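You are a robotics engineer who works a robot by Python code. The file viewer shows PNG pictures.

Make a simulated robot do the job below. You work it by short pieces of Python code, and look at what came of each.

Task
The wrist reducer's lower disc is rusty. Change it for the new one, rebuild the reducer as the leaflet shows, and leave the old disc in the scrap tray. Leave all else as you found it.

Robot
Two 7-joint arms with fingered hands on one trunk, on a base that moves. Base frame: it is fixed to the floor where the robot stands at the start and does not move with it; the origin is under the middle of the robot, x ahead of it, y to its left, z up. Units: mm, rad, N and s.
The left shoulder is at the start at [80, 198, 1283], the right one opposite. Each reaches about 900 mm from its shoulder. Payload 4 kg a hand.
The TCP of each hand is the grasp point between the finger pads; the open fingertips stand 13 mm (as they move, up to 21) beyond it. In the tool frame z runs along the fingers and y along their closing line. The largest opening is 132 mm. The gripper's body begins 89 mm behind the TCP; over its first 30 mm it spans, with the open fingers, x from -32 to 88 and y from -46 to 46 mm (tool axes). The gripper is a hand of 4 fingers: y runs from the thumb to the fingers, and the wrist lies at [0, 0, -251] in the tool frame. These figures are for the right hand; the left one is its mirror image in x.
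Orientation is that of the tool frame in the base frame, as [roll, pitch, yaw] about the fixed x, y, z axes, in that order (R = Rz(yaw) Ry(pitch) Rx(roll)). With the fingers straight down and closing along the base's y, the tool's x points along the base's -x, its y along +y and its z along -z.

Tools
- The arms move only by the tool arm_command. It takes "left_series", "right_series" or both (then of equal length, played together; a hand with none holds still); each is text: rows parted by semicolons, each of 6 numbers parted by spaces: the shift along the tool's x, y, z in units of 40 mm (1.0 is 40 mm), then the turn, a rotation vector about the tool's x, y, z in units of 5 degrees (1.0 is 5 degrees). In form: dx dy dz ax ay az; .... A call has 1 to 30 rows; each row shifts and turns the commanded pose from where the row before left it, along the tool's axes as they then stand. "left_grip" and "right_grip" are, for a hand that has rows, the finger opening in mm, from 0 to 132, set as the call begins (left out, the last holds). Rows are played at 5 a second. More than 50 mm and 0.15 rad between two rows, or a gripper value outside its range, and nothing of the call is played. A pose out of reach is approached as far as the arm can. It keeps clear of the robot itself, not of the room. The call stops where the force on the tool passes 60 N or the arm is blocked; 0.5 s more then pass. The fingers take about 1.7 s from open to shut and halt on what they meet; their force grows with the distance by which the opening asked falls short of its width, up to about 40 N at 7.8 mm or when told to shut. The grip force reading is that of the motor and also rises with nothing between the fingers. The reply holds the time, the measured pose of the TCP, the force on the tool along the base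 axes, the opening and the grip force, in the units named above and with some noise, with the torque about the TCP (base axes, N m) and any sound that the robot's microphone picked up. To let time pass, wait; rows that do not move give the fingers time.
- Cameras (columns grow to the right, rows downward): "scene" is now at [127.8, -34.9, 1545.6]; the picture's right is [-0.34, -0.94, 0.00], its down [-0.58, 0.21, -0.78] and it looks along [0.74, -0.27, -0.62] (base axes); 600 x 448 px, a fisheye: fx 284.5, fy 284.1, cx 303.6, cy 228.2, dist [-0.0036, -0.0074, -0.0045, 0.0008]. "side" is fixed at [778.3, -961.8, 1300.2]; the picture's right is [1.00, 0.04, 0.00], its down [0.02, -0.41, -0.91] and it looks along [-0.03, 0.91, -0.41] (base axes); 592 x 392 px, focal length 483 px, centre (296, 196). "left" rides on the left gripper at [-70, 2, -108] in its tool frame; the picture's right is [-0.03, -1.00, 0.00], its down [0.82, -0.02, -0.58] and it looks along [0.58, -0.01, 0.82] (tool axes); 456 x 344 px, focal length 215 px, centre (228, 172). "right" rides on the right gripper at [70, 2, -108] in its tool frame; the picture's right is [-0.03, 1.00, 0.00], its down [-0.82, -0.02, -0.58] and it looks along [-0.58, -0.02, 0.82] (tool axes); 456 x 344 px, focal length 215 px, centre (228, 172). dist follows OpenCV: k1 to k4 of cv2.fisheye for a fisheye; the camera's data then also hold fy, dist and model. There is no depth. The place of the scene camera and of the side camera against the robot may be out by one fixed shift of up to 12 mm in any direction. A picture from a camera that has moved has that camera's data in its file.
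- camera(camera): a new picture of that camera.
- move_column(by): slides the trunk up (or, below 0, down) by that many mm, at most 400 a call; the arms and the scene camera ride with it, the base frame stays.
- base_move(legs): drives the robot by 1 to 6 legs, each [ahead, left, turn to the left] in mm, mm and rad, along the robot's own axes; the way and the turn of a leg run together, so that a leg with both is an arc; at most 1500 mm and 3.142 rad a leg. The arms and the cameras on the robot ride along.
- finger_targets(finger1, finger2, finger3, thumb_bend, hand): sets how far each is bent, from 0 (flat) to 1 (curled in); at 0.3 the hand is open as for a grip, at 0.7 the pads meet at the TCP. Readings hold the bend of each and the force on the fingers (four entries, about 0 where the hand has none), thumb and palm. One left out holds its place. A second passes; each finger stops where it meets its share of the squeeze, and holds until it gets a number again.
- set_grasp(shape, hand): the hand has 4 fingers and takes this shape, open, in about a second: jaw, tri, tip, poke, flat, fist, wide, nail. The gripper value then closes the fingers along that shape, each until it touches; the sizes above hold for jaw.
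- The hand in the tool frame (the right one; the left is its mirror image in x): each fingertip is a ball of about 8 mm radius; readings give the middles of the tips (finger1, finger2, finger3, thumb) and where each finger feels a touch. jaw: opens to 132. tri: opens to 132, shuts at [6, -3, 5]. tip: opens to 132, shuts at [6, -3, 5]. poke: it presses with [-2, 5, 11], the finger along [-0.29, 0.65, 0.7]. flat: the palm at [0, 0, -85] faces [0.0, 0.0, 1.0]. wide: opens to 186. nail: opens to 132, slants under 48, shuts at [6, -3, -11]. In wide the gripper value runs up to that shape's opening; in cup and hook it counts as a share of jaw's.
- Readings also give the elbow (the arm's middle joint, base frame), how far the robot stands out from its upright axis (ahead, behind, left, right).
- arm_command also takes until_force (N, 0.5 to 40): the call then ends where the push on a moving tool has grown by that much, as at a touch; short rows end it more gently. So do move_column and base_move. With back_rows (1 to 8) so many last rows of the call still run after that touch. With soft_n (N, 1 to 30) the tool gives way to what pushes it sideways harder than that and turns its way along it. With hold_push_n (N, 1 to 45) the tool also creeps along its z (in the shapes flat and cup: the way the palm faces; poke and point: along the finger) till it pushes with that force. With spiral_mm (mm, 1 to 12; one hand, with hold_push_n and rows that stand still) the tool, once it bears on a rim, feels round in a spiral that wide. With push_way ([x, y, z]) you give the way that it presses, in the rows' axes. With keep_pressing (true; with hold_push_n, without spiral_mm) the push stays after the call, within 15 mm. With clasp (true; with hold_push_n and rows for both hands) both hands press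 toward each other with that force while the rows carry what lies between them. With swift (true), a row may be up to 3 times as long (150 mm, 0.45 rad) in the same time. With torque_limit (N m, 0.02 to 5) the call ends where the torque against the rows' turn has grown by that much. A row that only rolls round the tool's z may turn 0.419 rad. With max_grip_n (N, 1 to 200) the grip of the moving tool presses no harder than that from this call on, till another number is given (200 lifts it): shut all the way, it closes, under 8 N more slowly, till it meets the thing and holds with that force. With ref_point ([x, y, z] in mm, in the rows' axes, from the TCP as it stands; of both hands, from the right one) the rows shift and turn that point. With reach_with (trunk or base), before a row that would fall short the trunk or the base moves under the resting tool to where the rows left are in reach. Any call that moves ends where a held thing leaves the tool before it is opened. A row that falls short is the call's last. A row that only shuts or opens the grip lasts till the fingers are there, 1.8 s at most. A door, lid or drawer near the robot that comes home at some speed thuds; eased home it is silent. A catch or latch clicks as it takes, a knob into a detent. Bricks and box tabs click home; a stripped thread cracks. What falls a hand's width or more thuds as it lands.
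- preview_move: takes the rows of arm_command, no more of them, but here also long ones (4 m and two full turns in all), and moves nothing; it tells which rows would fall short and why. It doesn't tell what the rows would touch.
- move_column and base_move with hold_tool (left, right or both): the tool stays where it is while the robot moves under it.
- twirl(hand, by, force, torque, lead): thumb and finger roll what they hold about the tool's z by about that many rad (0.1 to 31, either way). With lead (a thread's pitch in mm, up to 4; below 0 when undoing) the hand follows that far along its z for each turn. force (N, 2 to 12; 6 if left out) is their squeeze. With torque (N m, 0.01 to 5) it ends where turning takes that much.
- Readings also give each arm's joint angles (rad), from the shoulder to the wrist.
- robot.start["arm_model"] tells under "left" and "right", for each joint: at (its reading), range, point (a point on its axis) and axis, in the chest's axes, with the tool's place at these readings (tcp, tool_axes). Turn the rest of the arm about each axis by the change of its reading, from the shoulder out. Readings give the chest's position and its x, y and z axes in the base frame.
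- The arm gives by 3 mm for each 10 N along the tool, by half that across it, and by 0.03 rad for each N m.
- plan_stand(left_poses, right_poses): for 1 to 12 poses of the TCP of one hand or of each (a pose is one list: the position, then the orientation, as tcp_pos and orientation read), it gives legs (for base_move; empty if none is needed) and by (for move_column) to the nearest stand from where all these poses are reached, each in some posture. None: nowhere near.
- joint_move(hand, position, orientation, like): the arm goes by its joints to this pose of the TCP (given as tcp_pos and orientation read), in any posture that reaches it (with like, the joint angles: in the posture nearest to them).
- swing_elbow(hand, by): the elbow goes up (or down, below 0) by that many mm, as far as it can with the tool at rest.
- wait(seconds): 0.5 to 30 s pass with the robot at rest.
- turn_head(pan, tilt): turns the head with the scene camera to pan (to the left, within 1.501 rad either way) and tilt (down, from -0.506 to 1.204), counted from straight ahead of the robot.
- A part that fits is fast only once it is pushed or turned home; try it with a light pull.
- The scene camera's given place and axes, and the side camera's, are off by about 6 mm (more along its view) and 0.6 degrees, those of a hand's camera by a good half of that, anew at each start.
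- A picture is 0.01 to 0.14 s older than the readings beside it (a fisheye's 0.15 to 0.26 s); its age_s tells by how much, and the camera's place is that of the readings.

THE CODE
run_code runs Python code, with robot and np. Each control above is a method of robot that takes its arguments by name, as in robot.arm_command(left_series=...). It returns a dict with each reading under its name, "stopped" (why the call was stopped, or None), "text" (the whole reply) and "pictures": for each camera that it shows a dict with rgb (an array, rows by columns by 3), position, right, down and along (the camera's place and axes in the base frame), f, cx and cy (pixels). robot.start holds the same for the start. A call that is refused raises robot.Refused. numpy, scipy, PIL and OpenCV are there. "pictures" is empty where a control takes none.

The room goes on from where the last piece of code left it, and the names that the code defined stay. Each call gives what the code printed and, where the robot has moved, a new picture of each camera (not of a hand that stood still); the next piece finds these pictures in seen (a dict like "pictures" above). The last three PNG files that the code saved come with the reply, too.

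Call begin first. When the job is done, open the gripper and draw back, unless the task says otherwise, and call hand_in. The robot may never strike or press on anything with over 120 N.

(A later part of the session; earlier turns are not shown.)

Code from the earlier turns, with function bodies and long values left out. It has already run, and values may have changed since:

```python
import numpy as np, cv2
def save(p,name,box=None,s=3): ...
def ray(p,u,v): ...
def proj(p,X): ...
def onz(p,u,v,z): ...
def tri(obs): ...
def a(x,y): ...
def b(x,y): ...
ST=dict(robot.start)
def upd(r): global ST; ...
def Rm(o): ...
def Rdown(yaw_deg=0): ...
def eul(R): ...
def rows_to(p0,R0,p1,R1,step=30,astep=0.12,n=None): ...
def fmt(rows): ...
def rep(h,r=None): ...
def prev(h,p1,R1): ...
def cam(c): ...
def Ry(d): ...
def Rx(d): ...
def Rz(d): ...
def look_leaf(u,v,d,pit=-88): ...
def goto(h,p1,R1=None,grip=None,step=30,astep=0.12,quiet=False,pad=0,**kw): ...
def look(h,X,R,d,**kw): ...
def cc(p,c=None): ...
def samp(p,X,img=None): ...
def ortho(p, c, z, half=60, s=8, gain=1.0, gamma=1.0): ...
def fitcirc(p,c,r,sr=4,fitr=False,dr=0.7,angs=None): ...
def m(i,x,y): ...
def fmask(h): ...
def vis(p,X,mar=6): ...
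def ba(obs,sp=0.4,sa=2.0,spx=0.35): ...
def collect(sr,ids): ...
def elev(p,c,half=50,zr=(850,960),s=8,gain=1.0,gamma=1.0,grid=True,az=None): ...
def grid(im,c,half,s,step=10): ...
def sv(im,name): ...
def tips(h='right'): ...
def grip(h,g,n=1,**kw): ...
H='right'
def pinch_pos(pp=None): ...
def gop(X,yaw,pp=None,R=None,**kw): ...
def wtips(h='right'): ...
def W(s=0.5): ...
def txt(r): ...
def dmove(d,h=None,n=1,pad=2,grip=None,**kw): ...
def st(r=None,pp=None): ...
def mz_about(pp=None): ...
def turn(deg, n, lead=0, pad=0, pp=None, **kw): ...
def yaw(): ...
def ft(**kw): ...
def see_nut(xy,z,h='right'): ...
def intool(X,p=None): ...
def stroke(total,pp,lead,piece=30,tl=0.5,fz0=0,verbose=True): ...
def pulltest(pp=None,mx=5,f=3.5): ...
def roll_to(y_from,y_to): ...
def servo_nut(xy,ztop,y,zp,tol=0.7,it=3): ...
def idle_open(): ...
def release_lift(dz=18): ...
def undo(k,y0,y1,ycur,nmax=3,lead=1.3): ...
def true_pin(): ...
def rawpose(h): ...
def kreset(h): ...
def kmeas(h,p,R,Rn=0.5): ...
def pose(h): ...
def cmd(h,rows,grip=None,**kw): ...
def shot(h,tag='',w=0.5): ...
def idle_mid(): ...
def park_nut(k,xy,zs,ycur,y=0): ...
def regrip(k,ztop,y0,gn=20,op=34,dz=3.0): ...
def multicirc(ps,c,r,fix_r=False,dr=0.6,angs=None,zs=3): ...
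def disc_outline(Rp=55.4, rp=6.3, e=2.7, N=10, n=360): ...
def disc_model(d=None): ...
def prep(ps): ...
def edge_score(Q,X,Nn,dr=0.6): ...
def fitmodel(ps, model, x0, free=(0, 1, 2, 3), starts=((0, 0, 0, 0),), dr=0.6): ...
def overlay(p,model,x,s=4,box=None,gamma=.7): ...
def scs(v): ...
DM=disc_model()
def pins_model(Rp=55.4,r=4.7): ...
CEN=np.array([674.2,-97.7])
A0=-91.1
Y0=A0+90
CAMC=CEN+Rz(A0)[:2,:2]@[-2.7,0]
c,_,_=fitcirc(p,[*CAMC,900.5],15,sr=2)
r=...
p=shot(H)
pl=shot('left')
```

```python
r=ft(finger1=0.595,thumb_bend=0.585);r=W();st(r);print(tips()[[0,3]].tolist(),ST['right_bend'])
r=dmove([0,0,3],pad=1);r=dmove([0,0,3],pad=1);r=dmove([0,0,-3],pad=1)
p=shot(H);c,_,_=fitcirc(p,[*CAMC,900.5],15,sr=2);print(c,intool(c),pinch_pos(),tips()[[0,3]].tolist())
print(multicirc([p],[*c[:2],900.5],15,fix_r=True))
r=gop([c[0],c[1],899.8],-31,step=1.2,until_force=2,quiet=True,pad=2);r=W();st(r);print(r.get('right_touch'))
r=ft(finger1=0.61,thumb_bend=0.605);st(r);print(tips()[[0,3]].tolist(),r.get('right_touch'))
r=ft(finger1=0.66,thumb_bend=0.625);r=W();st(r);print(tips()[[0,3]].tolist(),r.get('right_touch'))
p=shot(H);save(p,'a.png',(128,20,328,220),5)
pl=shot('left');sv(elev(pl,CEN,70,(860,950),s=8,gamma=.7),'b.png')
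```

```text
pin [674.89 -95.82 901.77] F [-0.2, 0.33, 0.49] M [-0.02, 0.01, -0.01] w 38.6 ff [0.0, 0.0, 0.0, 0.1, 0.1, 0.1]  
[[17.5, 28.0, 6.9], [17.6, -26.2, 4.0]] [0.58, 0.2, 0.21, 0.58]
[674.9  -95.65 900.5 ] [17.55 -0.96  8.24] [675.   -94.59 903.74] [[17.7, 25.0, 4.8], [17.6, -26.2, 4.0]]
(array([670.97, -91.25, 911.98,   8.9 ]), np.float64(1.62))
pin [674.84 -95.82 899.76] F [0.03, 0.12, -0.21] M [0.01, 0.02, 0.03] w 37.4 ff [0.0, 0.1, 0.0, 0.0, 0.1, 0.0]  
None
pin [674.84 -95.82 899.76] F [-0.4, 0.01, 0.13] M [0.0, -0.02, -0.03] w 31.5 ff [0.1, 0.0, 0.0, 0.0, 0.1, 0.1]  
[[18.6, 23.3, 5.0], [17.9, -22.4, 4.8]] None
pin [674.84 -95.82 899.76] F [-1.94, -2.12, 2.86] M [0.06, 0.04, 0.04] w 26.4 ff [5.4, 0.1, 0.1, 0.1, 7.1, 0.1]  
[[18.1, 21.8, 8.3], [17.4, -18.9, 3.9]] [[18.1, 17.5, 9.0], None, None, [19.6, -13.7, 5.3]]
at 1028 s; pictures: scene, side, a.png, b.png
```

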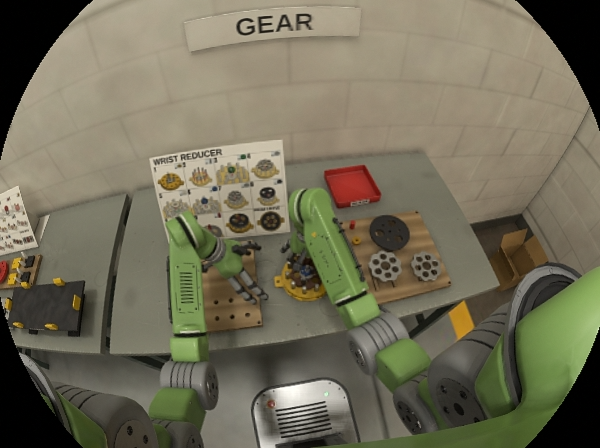

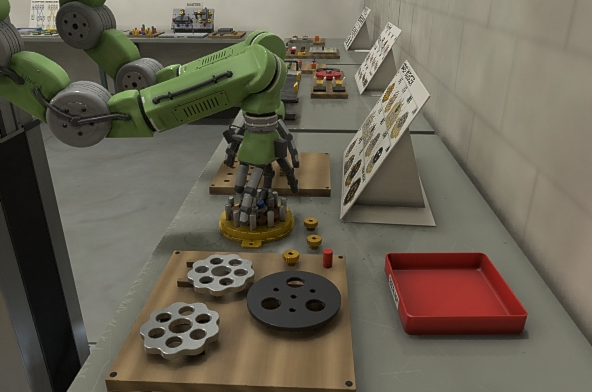

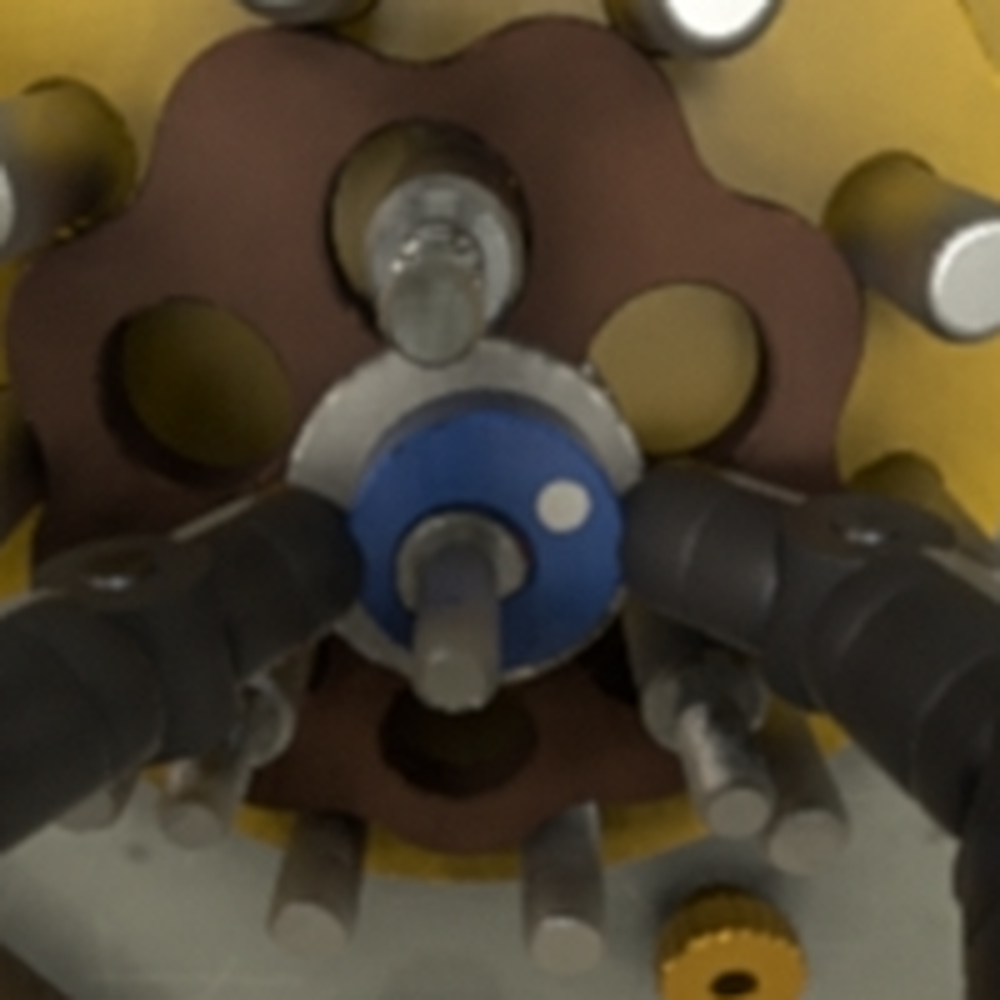

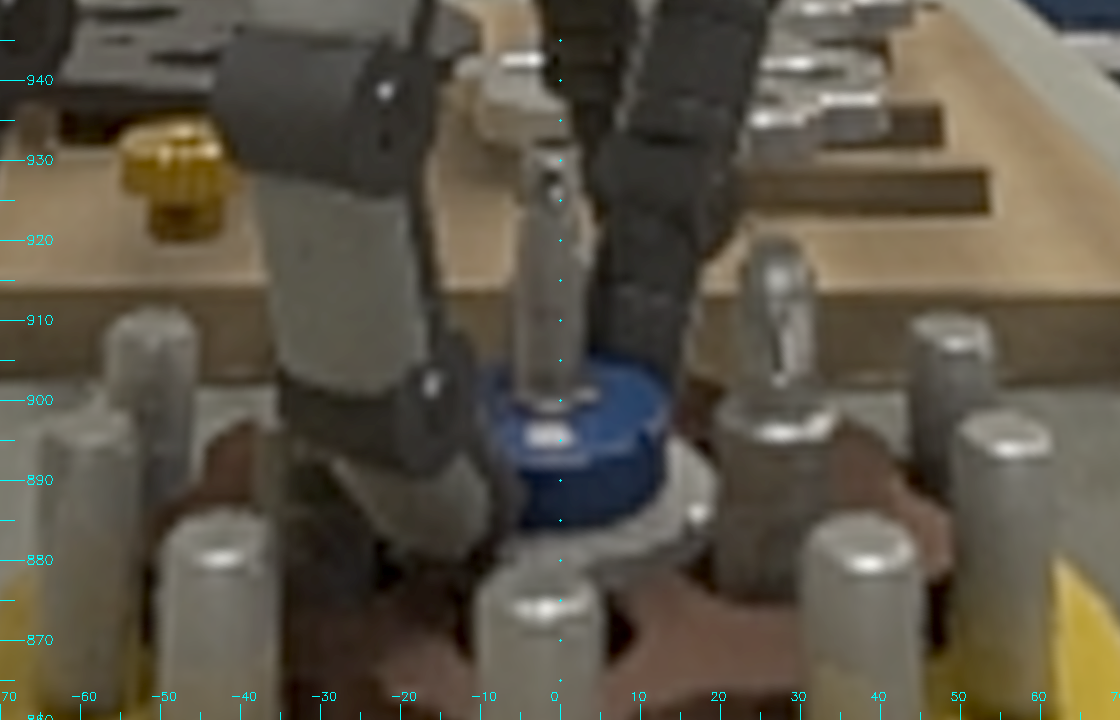

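```python
def lift_steps(n,dz,fmin=-5,k=6.,fz=None):
    for i in range(n):
        F=np.array(ST.get(H+'_mean force',ST[H+'_ft_force']));c_=np.clip(F[:2]/k,-0.6,0.6)*(np.abs(F[:2])>0.7)
        r=dmove([c_[0],c_[1],dz],n=max(1,int(abs(dz)/1.5)),pad=2);st(r)
        if r['stopped'] or ST[H+'_mean force'][2]<fmin: break
    return r
r=lift_steps(5,1.2);print(r.get('right_touch'))
p=shot(H);save(p,'a.png',(128,20,328,220),5)
pl=shot('left');sv(elev(pl,CEN,70,(860,950),s=8,gamma=.7),'b.png')
```

```text
pin [674.39 -96.08 900.93] F [-1.32, -1.69, 1.32] M [0.05, 0.0, 0.03] w 26.6 ff [4.7, 0.0, 0.1, 0.0, 6.4, 0.1]  
pin [674.09 -96.25 901.96] F [-1.16, -1.64, 0.04] M [0.03, -0.01, -0.02] w 26.6 ff [4.4, 0.0, 0.0, 0.0, 6.1, 0.1]  
pin [674.02 -96.85 902.59] F [-0.77, -1.08, -1.89] M [-0.02, -0.06, 0.0] w 26.7 ff [4.1, 0.1, 0.0, 0.0, 5.5, 0.1]  
pin [673.93 -96.62 903.9 ] F [-0.56, -1.03, -2.27] M [-0.03, -0.04, 0.05] w 26.7 ff [4.2, 0.0, 0.0, 0.0, 5.5, 0.1]  
pin [674.1  -97.04 905.3 ] F [-1.43, -1.11, -1.14] M [-0.01, -0.01, 0.02] w 26.6 ff [4.3, 0.0, 0.0, 0.0, 5.8, 0.1]  
[[18.5, 16.3, 8.2], None, None, [19.3, -12.1, 4.5]]
at 1032 s; pictures: scene, right, side, a.png, b.png
```

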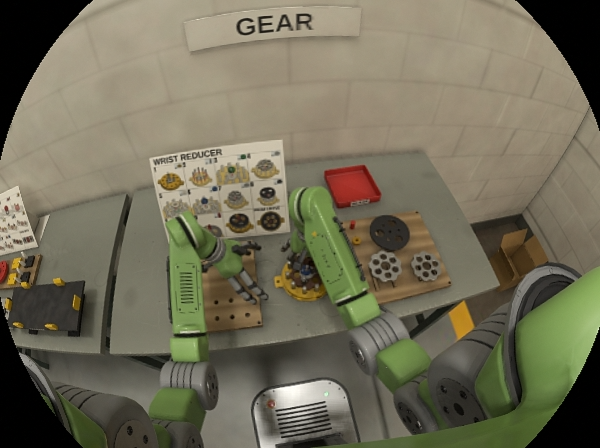

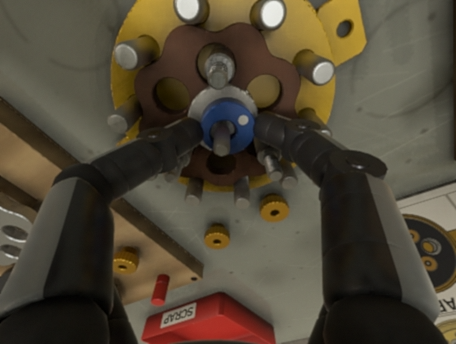

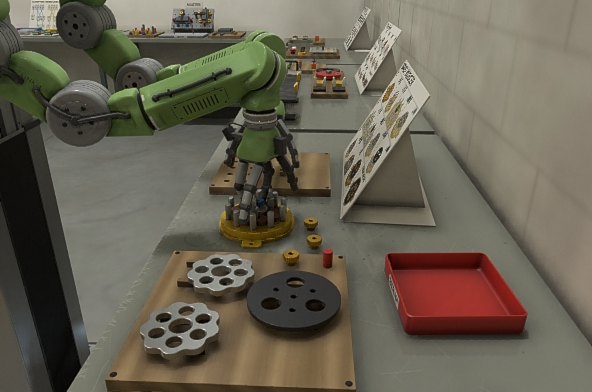

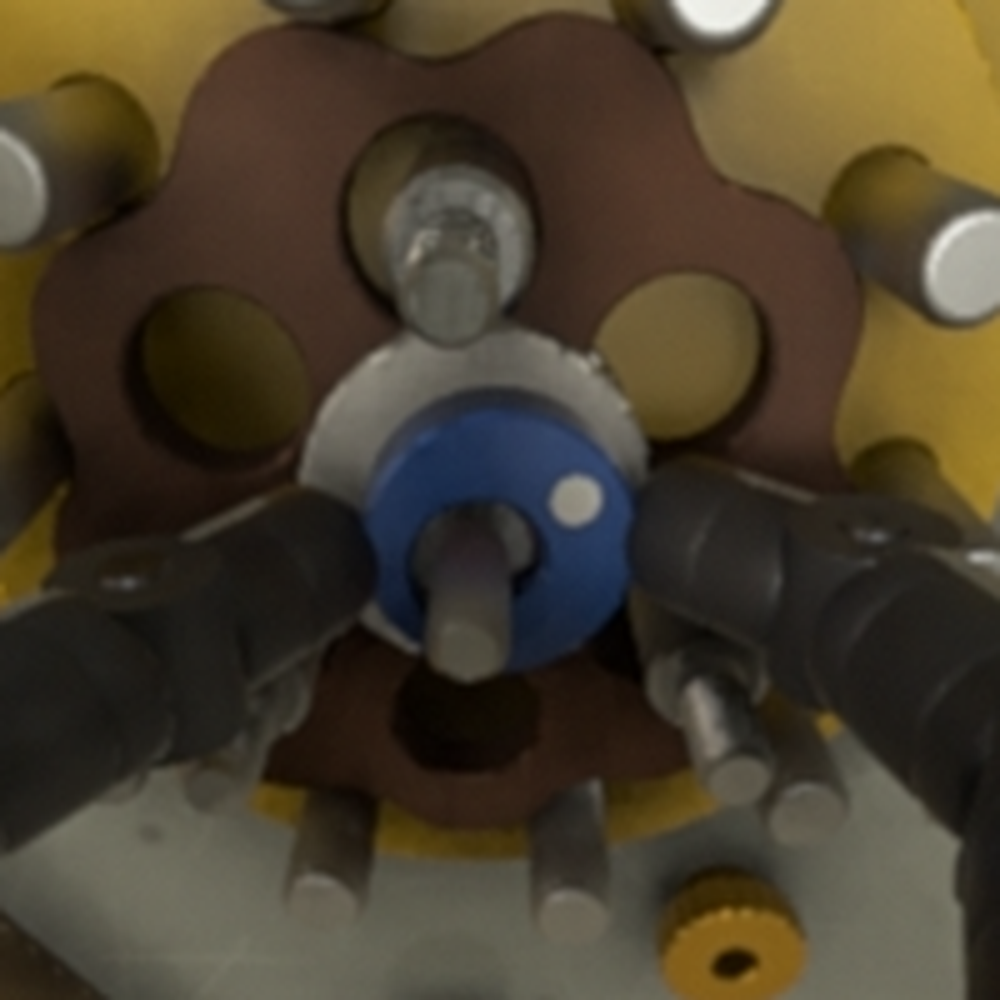

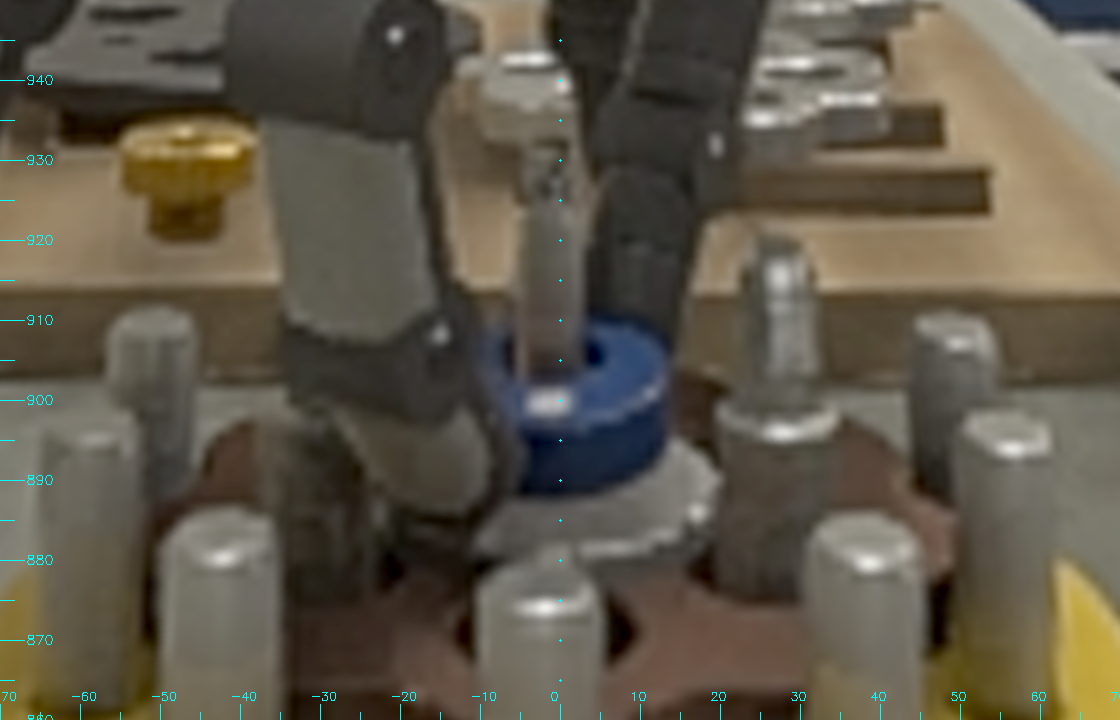

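```python
r=lift_steps(6,1.5)
r=dmove([0,0,30],n=10,pad=1,until_force=3);st(r);assert not r['stopped']
r=dmove([0,0,15],n=2,pad=1)
p=shot(H);save(p,'a.png',(128,20,328,220),5)
pl=shot('left');sv(elev(pl,CEN,70,(890,990),s=8,gamma=.7),'b.png')
idle_mid();st();print(tips())
```

```text
pin [673.93 -97.05 906.83] F [-0.66, -0.87, -0.38] M [-0.02, -0.05, 0.01] w 26.6 ff [4.5, 0.1, 0.0, 0.0, 5.7, 0.0]  
pin [674.02 -97.04 908.51] F [-1.36, -0.45, -0.62] M [-0.04, -0.02, 0.04] w 26.6 ff [4.3, 0.1, 0.0, 0.0, 5.7, 0.0]  
pin [674.69 -96.97 909.86] F [-0.45, -0.68, -0.17] M [0.03, 0.01, 0.04] w 26.6 ff [4.9, 0.0, 0.1, 0.1, 5.3, 0.0]  
pin [674.38 -96.87 911.67] F [0.04, 0.11, -0.43] M [-0.01, 0.01, -0.01] w 26.6 ff [5.0, 0.0, 0.1, 0.0, 5.0, 0.0]  
pin [674.24 -96.7  912.93] F [-0.04, 0.17, -0.34] M [0.0, 0.03, 0.01] w 26.6 ff [5.0, 0.0, 0.0, 0.0, 5.0, 0.1]  
pin [674.36 -96.63 914.24] F [0.18, 0.03, -0.55] M [0.0, -0.02, 0.0] w 26.6 ff [5.0, 0.0, 0.1, 0.0, 5.0, 0.0]  
pin [674.25 -96.31 944.21] F [-0.2, 0.7, 0.2] M [0.01, -0.03, -0.01] w 26.6 ff [5.0, 0.1, 0.1, 0.0, 5.0, 0.0]  
pin [674.32 -96.25 959.15] F [0.7, -0.8, -0.5] M [-0.02, -0.01, 0.02] w 20.6 ff [0.0, 0.1, 0.0, 0.1, 0.0, 0.0]  
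[[ 17.9  15.    6. ]
 [-18.3  32.2   6.4]
 [-18.1 -32.2   5.7]
 [ 18.7 -21.6   4.5]]
at 1044 s; pictures: scene, right, side, a.png, b.png
```

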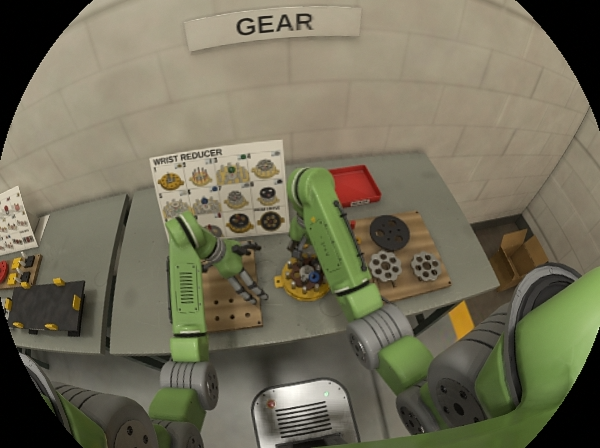

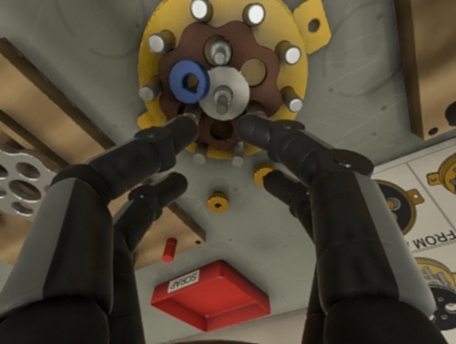

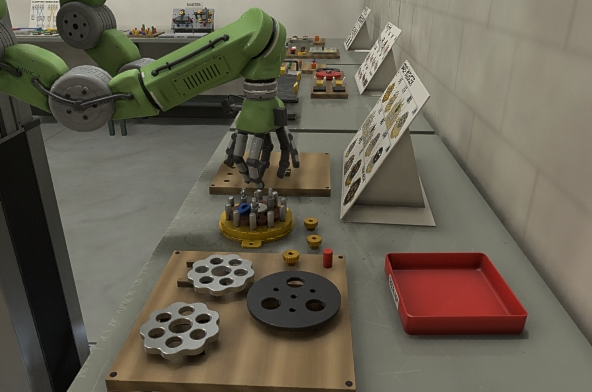

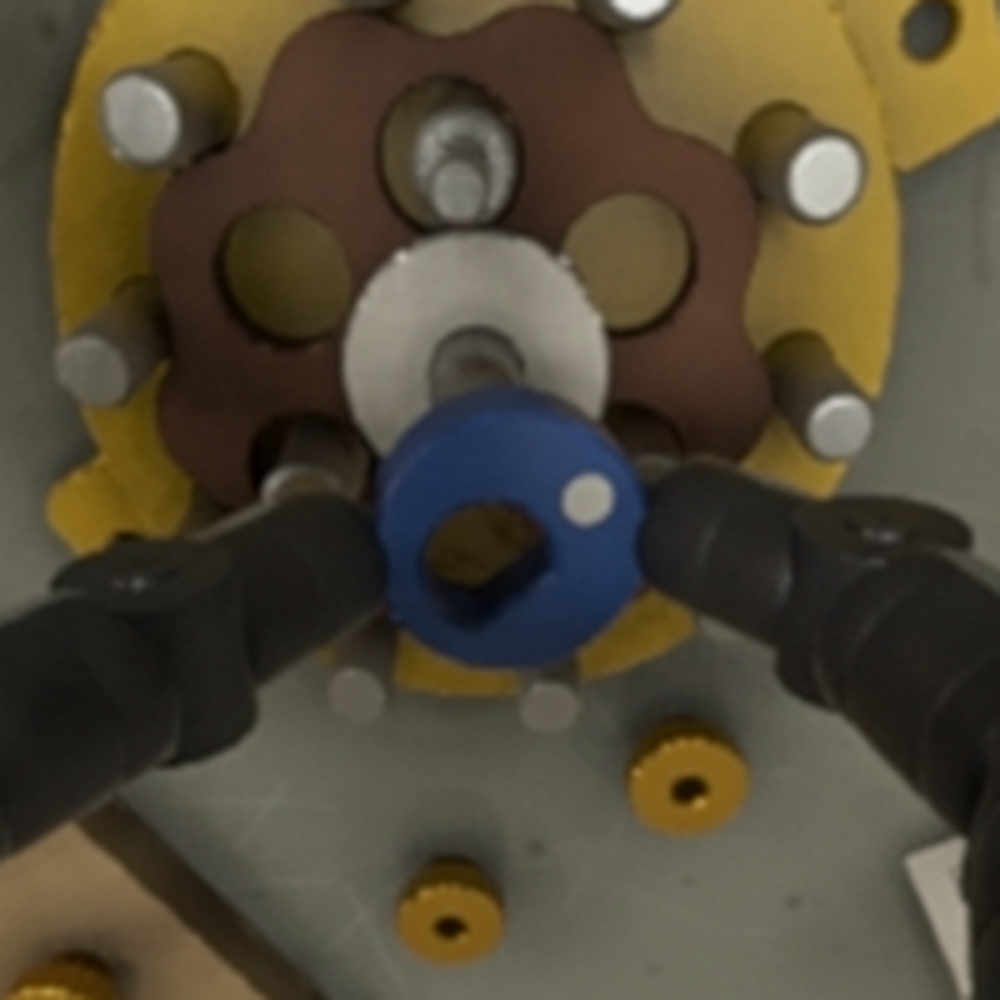

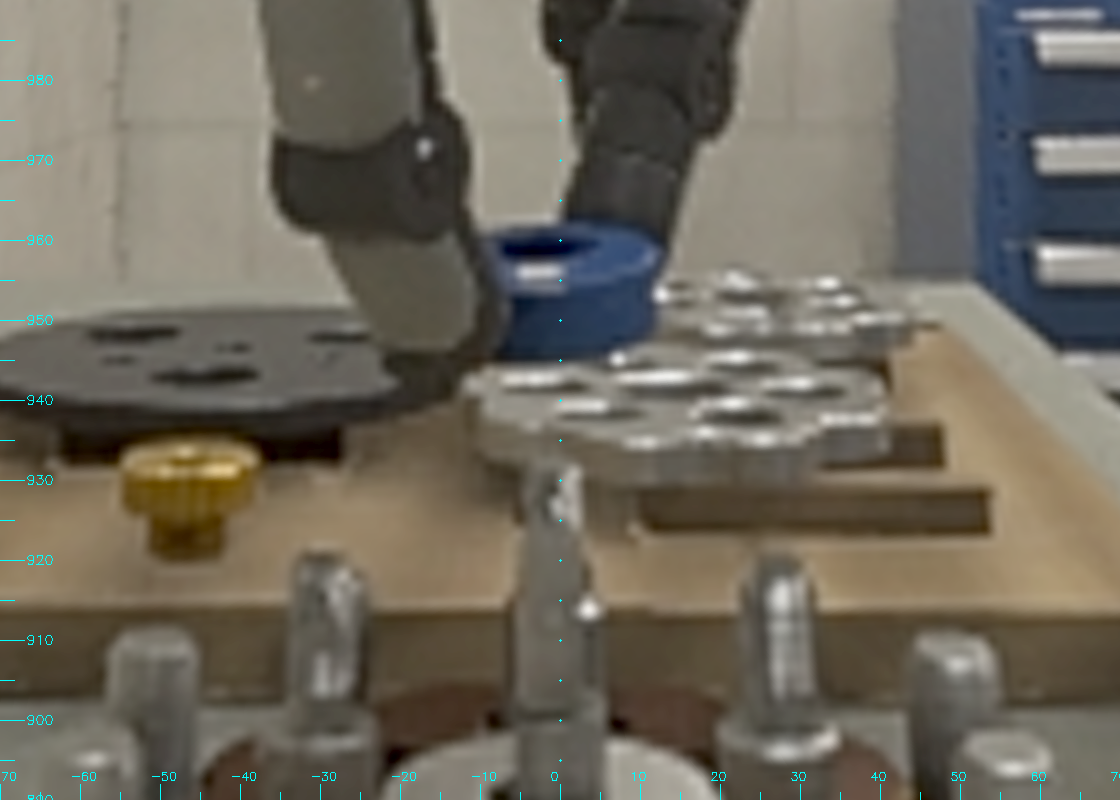

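```python
pA=shot(H);pl=shot('left')
gop([*(CEN+[-20,-12]),950],-31,quiet=True,pad=1);pB=shot(H)
gop([*(CEN+[-20,-12]),950],30,quiet=True,pad=1);pC=shot(H)
sv(np.hstack([grid(ortho(p,CEN+[-25,-15],897,35,10,gamma=.7),0,35,10) for p in(pB,pC)]),'a.png')
sv(elev(pl,CEN+[-27,-15],50,(870,940),s=10,gamma=.7),'b.png')
sv(elev(cam('side'),CEN+[-27,-15],50,(870,940),s=10,gamma=.7),'c.png')
```

```text
at 1049 s; pictures: scene, right, side, a.png, b.png, c.png
```

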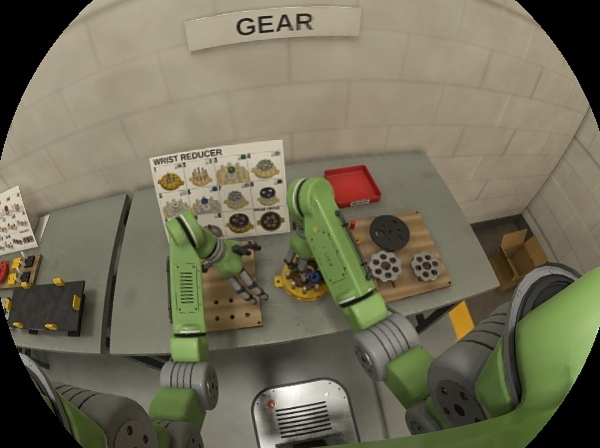

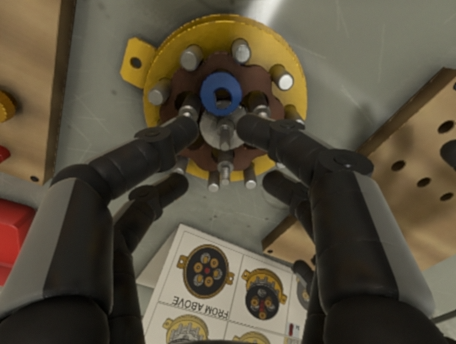

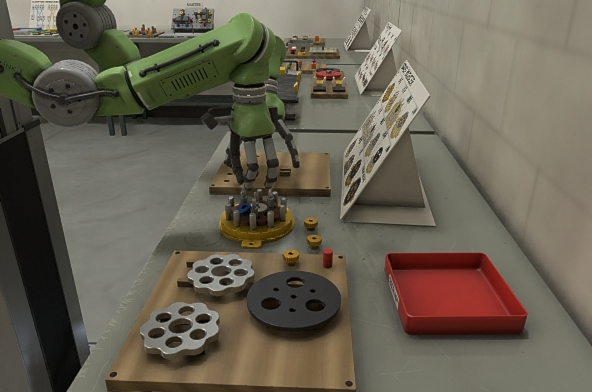

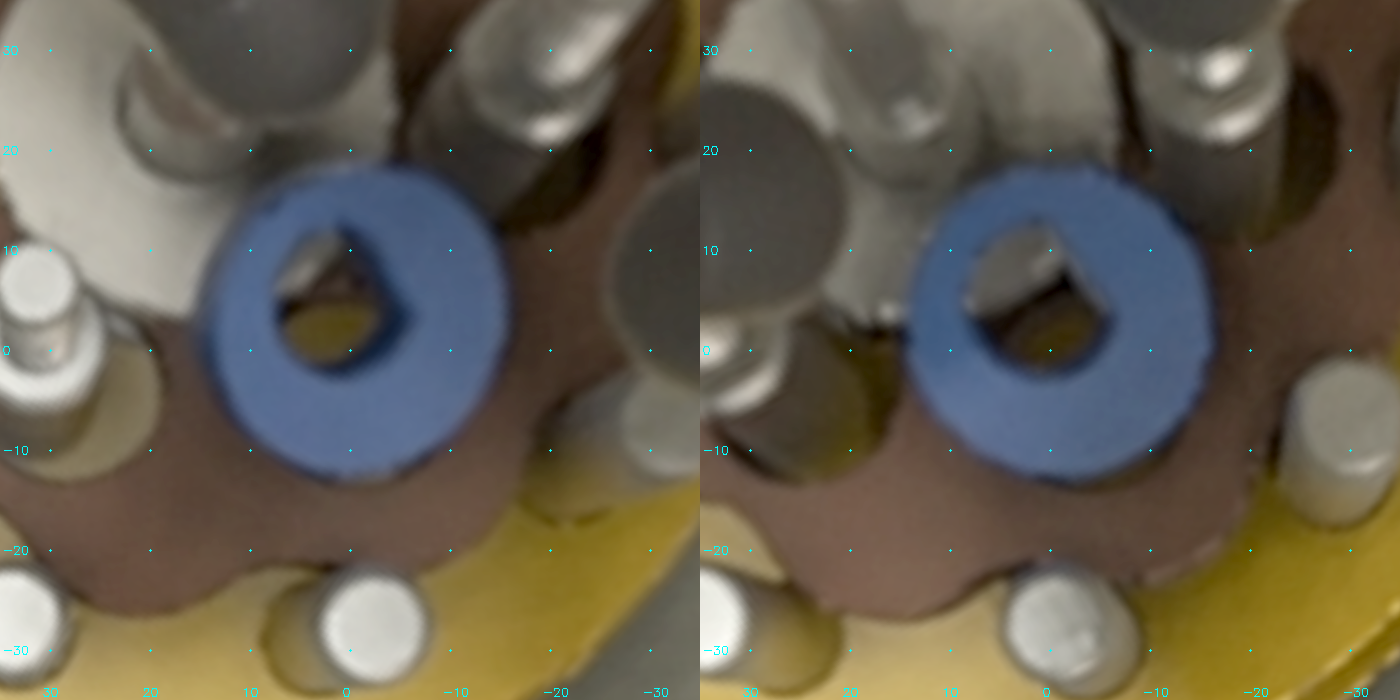

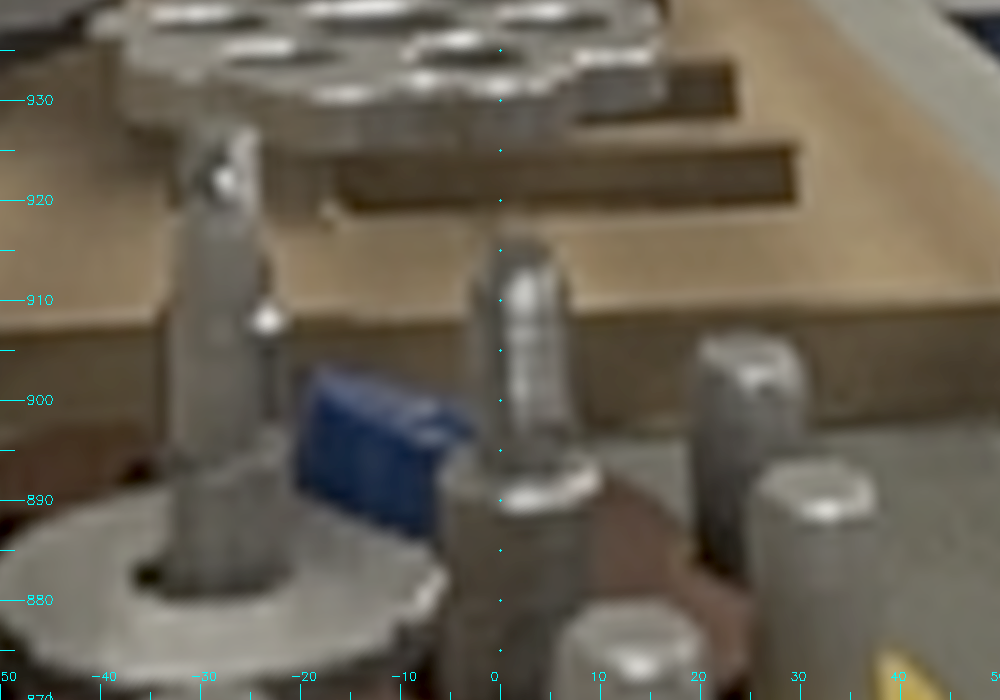

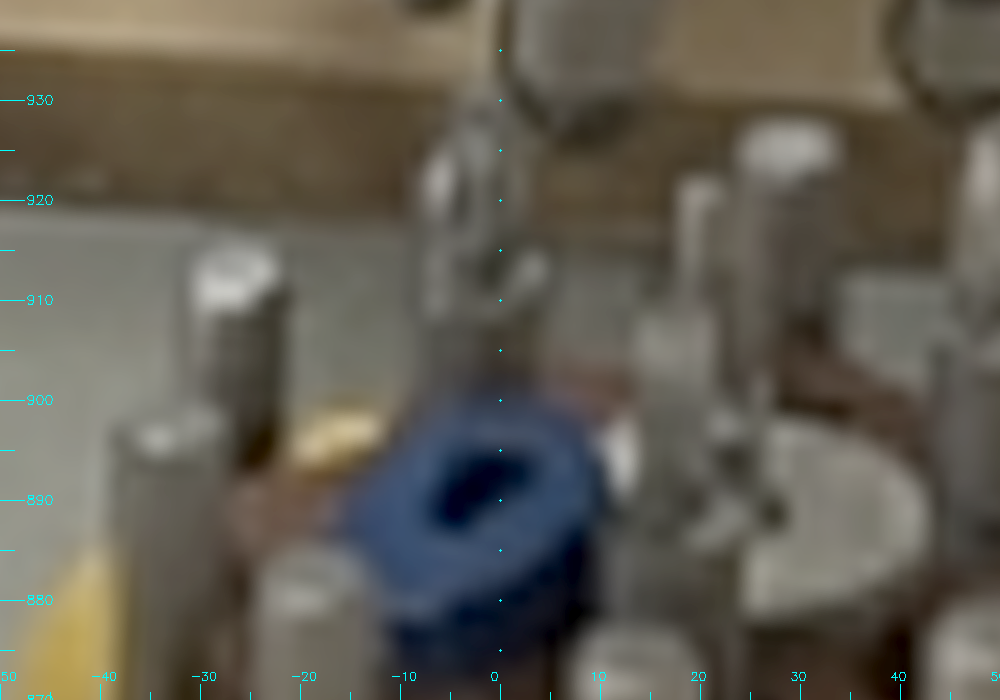

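```python
r=dmove([0,0,20],n=2,pad=0)
upd(robot.set_grasp(shape='jaw',hand='right'))
PP=np.array([0,0,5.])
LO=np.array([674.2,-100.4,886,88.9,0,0])
gc=LO[:2]+Rz(Y0)[:2,:2]@[0,-3.3]
gop([*gc,960],Y0,grip=104,quiet=True,pad=2,max_grip_n=18);gop([*gc,925],Y0,quiet=True,pad=1);print(tips())
PM=pins_model(55.1)
def see_pins(h='right'):
    p=shot(h);x,s=fitmodel([p],PM,[*CEN,905.2,A0],free=(0,1,3));return x,s,p
x,s,p=see_pins();print(x,s,pinch_pos())
gop([*(x[:2]+Rz(Y0)[:2,:2]@[0,-6]),912],x[3]+90,quiet=True,pad=1)
x,s,p=see_pins();print(x,s,intool(x[:3]),x[3]-yaw())
r=gop([*(x[:2]+Rz(Y0)[:2,:2]@[0,-6]),897],x[3]+90,step=2,until_force=3);st(r)
x,s,p=see_pins();print(x,s,intool(x[:3]),x[3]-yaw())
r=gop([*(x[:2]+Rz(Y0)[:2,:2]@[0,-6]),883],x[3]+90,step=1.5,until_force=3);st(r)
x,s,p=see_pins();print(x,s,intool(x[:3]),x[3]-yaw())
save(p,'a.png',(78,30,378,270),4)
pl=shot('left');sv(elev(pl,CEN+[0,55],70,(860,950),s=8,gamma=.7),'b.png')
```

```text
[[ 17.8  59.9   4.7]
 [-17.6  59.9   4.5]
 [-17.5 -59.5   5. ]
 [ 18.7 -59.5   4.6]]
[674.19 -97.62 905.2  -90.79   0.     0.  ] 1.46 [ 673.86 -103.82  925.67]
[674.56 -96.76 905.2  -90.86   0.     0.  ] 1.43 [-0.69  6.34 11.79] -90.043614547541
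right p [ 674.38 -102.9   901.9 ] eul [-179.91   -0.17  179.34] F [-0.6, 0.3, 0.3] M [0.03, -0.02, 0.01] w 99.2 gf 0.2 stop None t 1057.2
pin [ 674.38 -102.9   896.9 ] F [-0.6, 0.3, 0.3] M [0.03, -0.02, 0.01] w 99.2 ff [0.0, 0.1, 0.1, 0.0, 0.0, 0.0]  
[674.07 -97.25 905.2  -90.81   0.     0.  ] 1.44 [ 0.36  5.91 -3.49] -90.00461037069866
right p [ 674.16 -103.29  887.66] eul [-179.91   -0.17  179.28] F [0.2, -1.0, 0.8] M [0.02, -0.01, -0.02] w 99.2 gf 0.1 stop None t 1060.0
pin [ 674.16 -103.29  882.66] F [0.2, -1.0, 0.8] M [0.02, -0.01, -0.02] w 99.2 ff [0.1, 0.1, 0.0, 0.0, 0.1, 0.0]  
[673.74 -96.82 905.2  -90.51   0.     0.  ] 1.45 [  0.82   6.41 -17.65] -89.73130558551192
at 1061 s; pictures: scene, right, side, a.png, b.png
```

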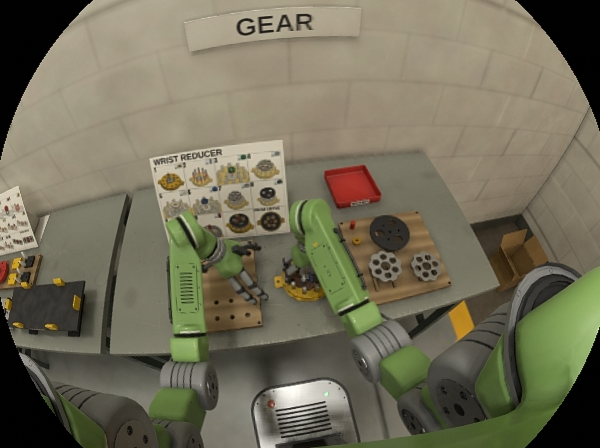

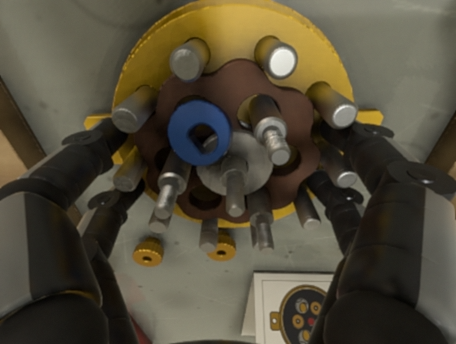

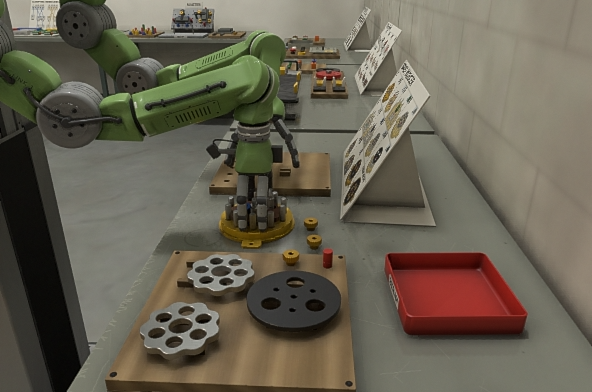

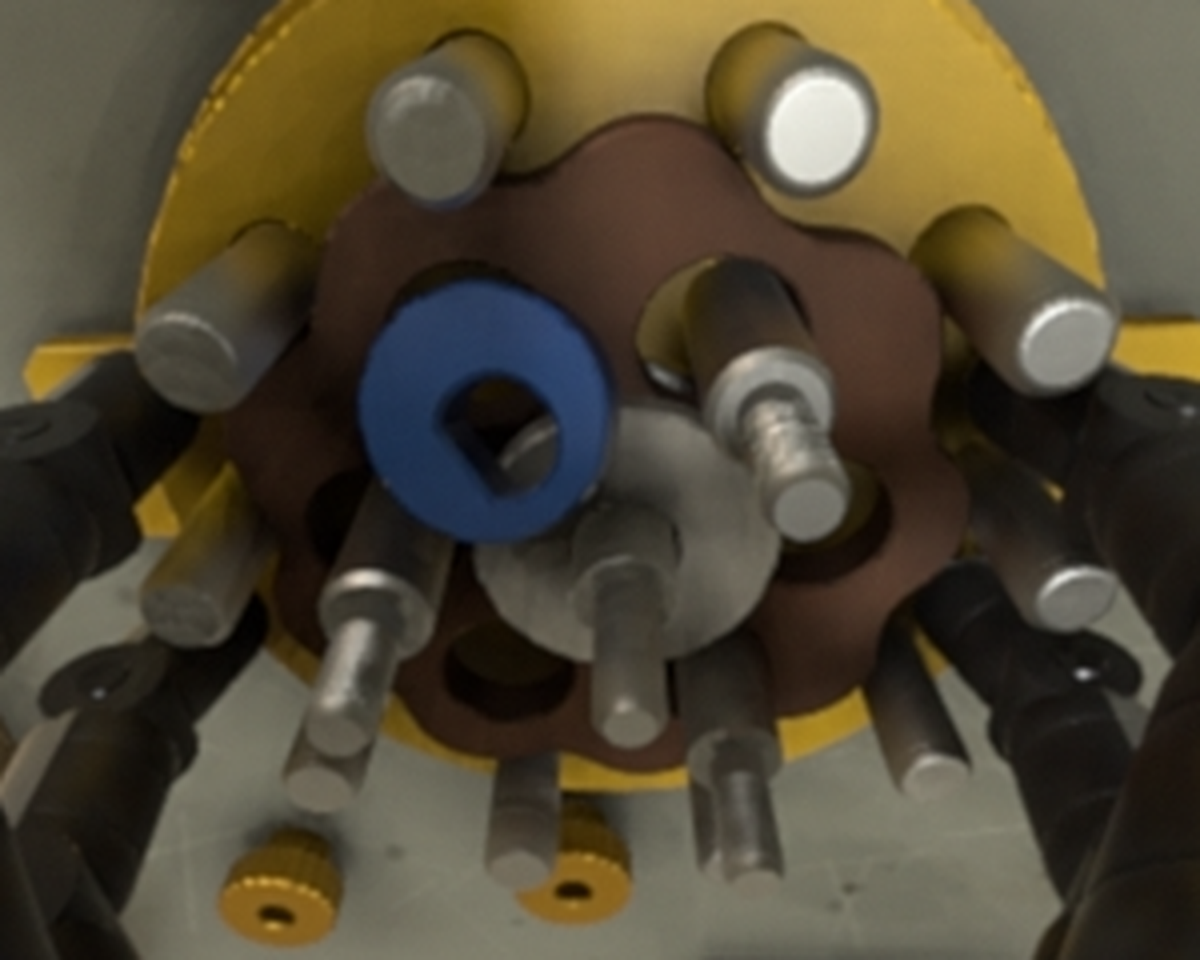

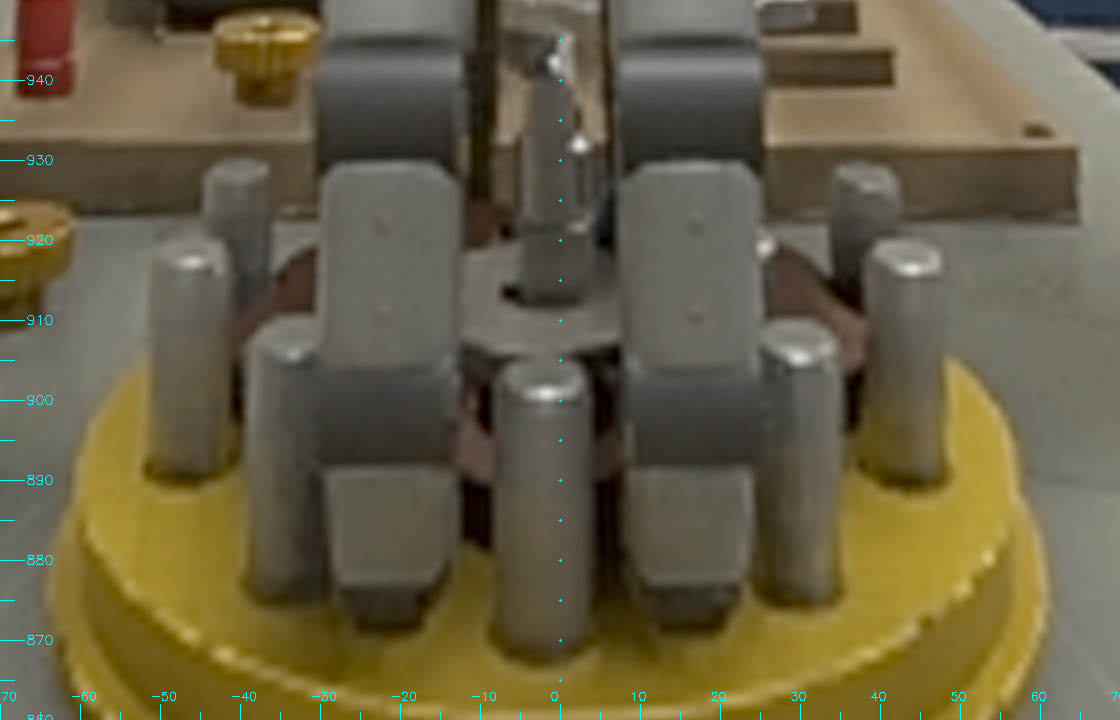

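```python
r=dmove([-0.5,0,0],pad=1)
r=grip(H,70,n=7,max_grip_n=18);st(r);print(tips(),r.get('right_touch'))
p=shot(H);x,s=fitmodel([p],DM,LO,free=(0,1,3));print(x,s,intool(x[:3]),x[3]-yaw());xp,s=fitmodel([p],PM,[*CEN,905.2,A0],free=(0,1,3));print(xp,intool(xp[:3]))
r=lift_steps(6,1.5,fmin=-10)
p=shot(H);save(p,'a.png',(78,30,378,270),4)
pl=shot('left');sv(elev(pl,CEN+[0,55],70,(860,950),s=8,gamma=.7),'b.png')
```

```text
pin [ 674.2  -103.39  882.41] F [0.0, 0.48, -0.14] M [-0.04, 0.02, 0.04] w 85.7 ff [15.9, 15.4, 16.1, 0.0, 14.1, 0.1]  
[[ 17.6  50.7   5. ]
 [-17.9  51.4   5.3]
 [-18.3 -52.1   4.6]
 [ 19.4 -51.7   5.4]] [[17.1, 46.0, 5.2], [-16.7, 46.2, 5.6], [-16.7, -46.4, 5.4], [17.8, -47.3, 5.8]]
[ 674.67 -100.77  886.     88.96    0.      0.  ] 1.2 [-0.21  2.61  1.41] 89.71732978429306
[673.68 -96.86 905.2  -90.6    0.     0.  ] [  0.85   6.49 -17.79]
pin [ 674.07 -104.02  882.26] F [1.11, 0.0, -2.63] M [-0.07, -0.04, 0.0] w 85.7 ff [15.3, 15.3, 16.7, 0.0, 14.2, 0.0]  
pin [ 674.61 -103.61  883.63] F [0.56, -0.27, -4.48] M [-0.02, -0.03, 0.03] w 85.7 ff [15.4, 15.1, 16.8, 0.1, 13.7, 0.0]  
pin [ 674.74 -103.2   885.8 ] F [0.28, -0.21, -4.21] M [0.01, -0.02, -0.01] w 85.7 ff [15.4, 15.1, 16.5, 0.1, 13.7, 0.0]  
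pin [ 674.85 -103.1   886.75] F [0.62, 0.01, -4.21] M [-0.01, -0.03, 0.01] w 85.7 ff [15.4, 15.0, 16.6, 0.1, 13.6, 0.1]  
pin [ 674.76 -103.08  888.63] F [0.15, 0.14, -4.05] M [0.02, -0.03, -0.01] w 85.7 ff [15.6, 15.0, 16.7, 0.0, 13.7, 0.1]  
pin [ 674.74 -103.06  890.23] F [-0.04, -0.13, -4.36] M [-0.01, -0.01, 0.01] w 85.7 ff [15.5, 14.9, 16.6, 0.1, 13.9, 0.0]
at 1070 s; pictures: scene, right, side, a.png, b.png
```

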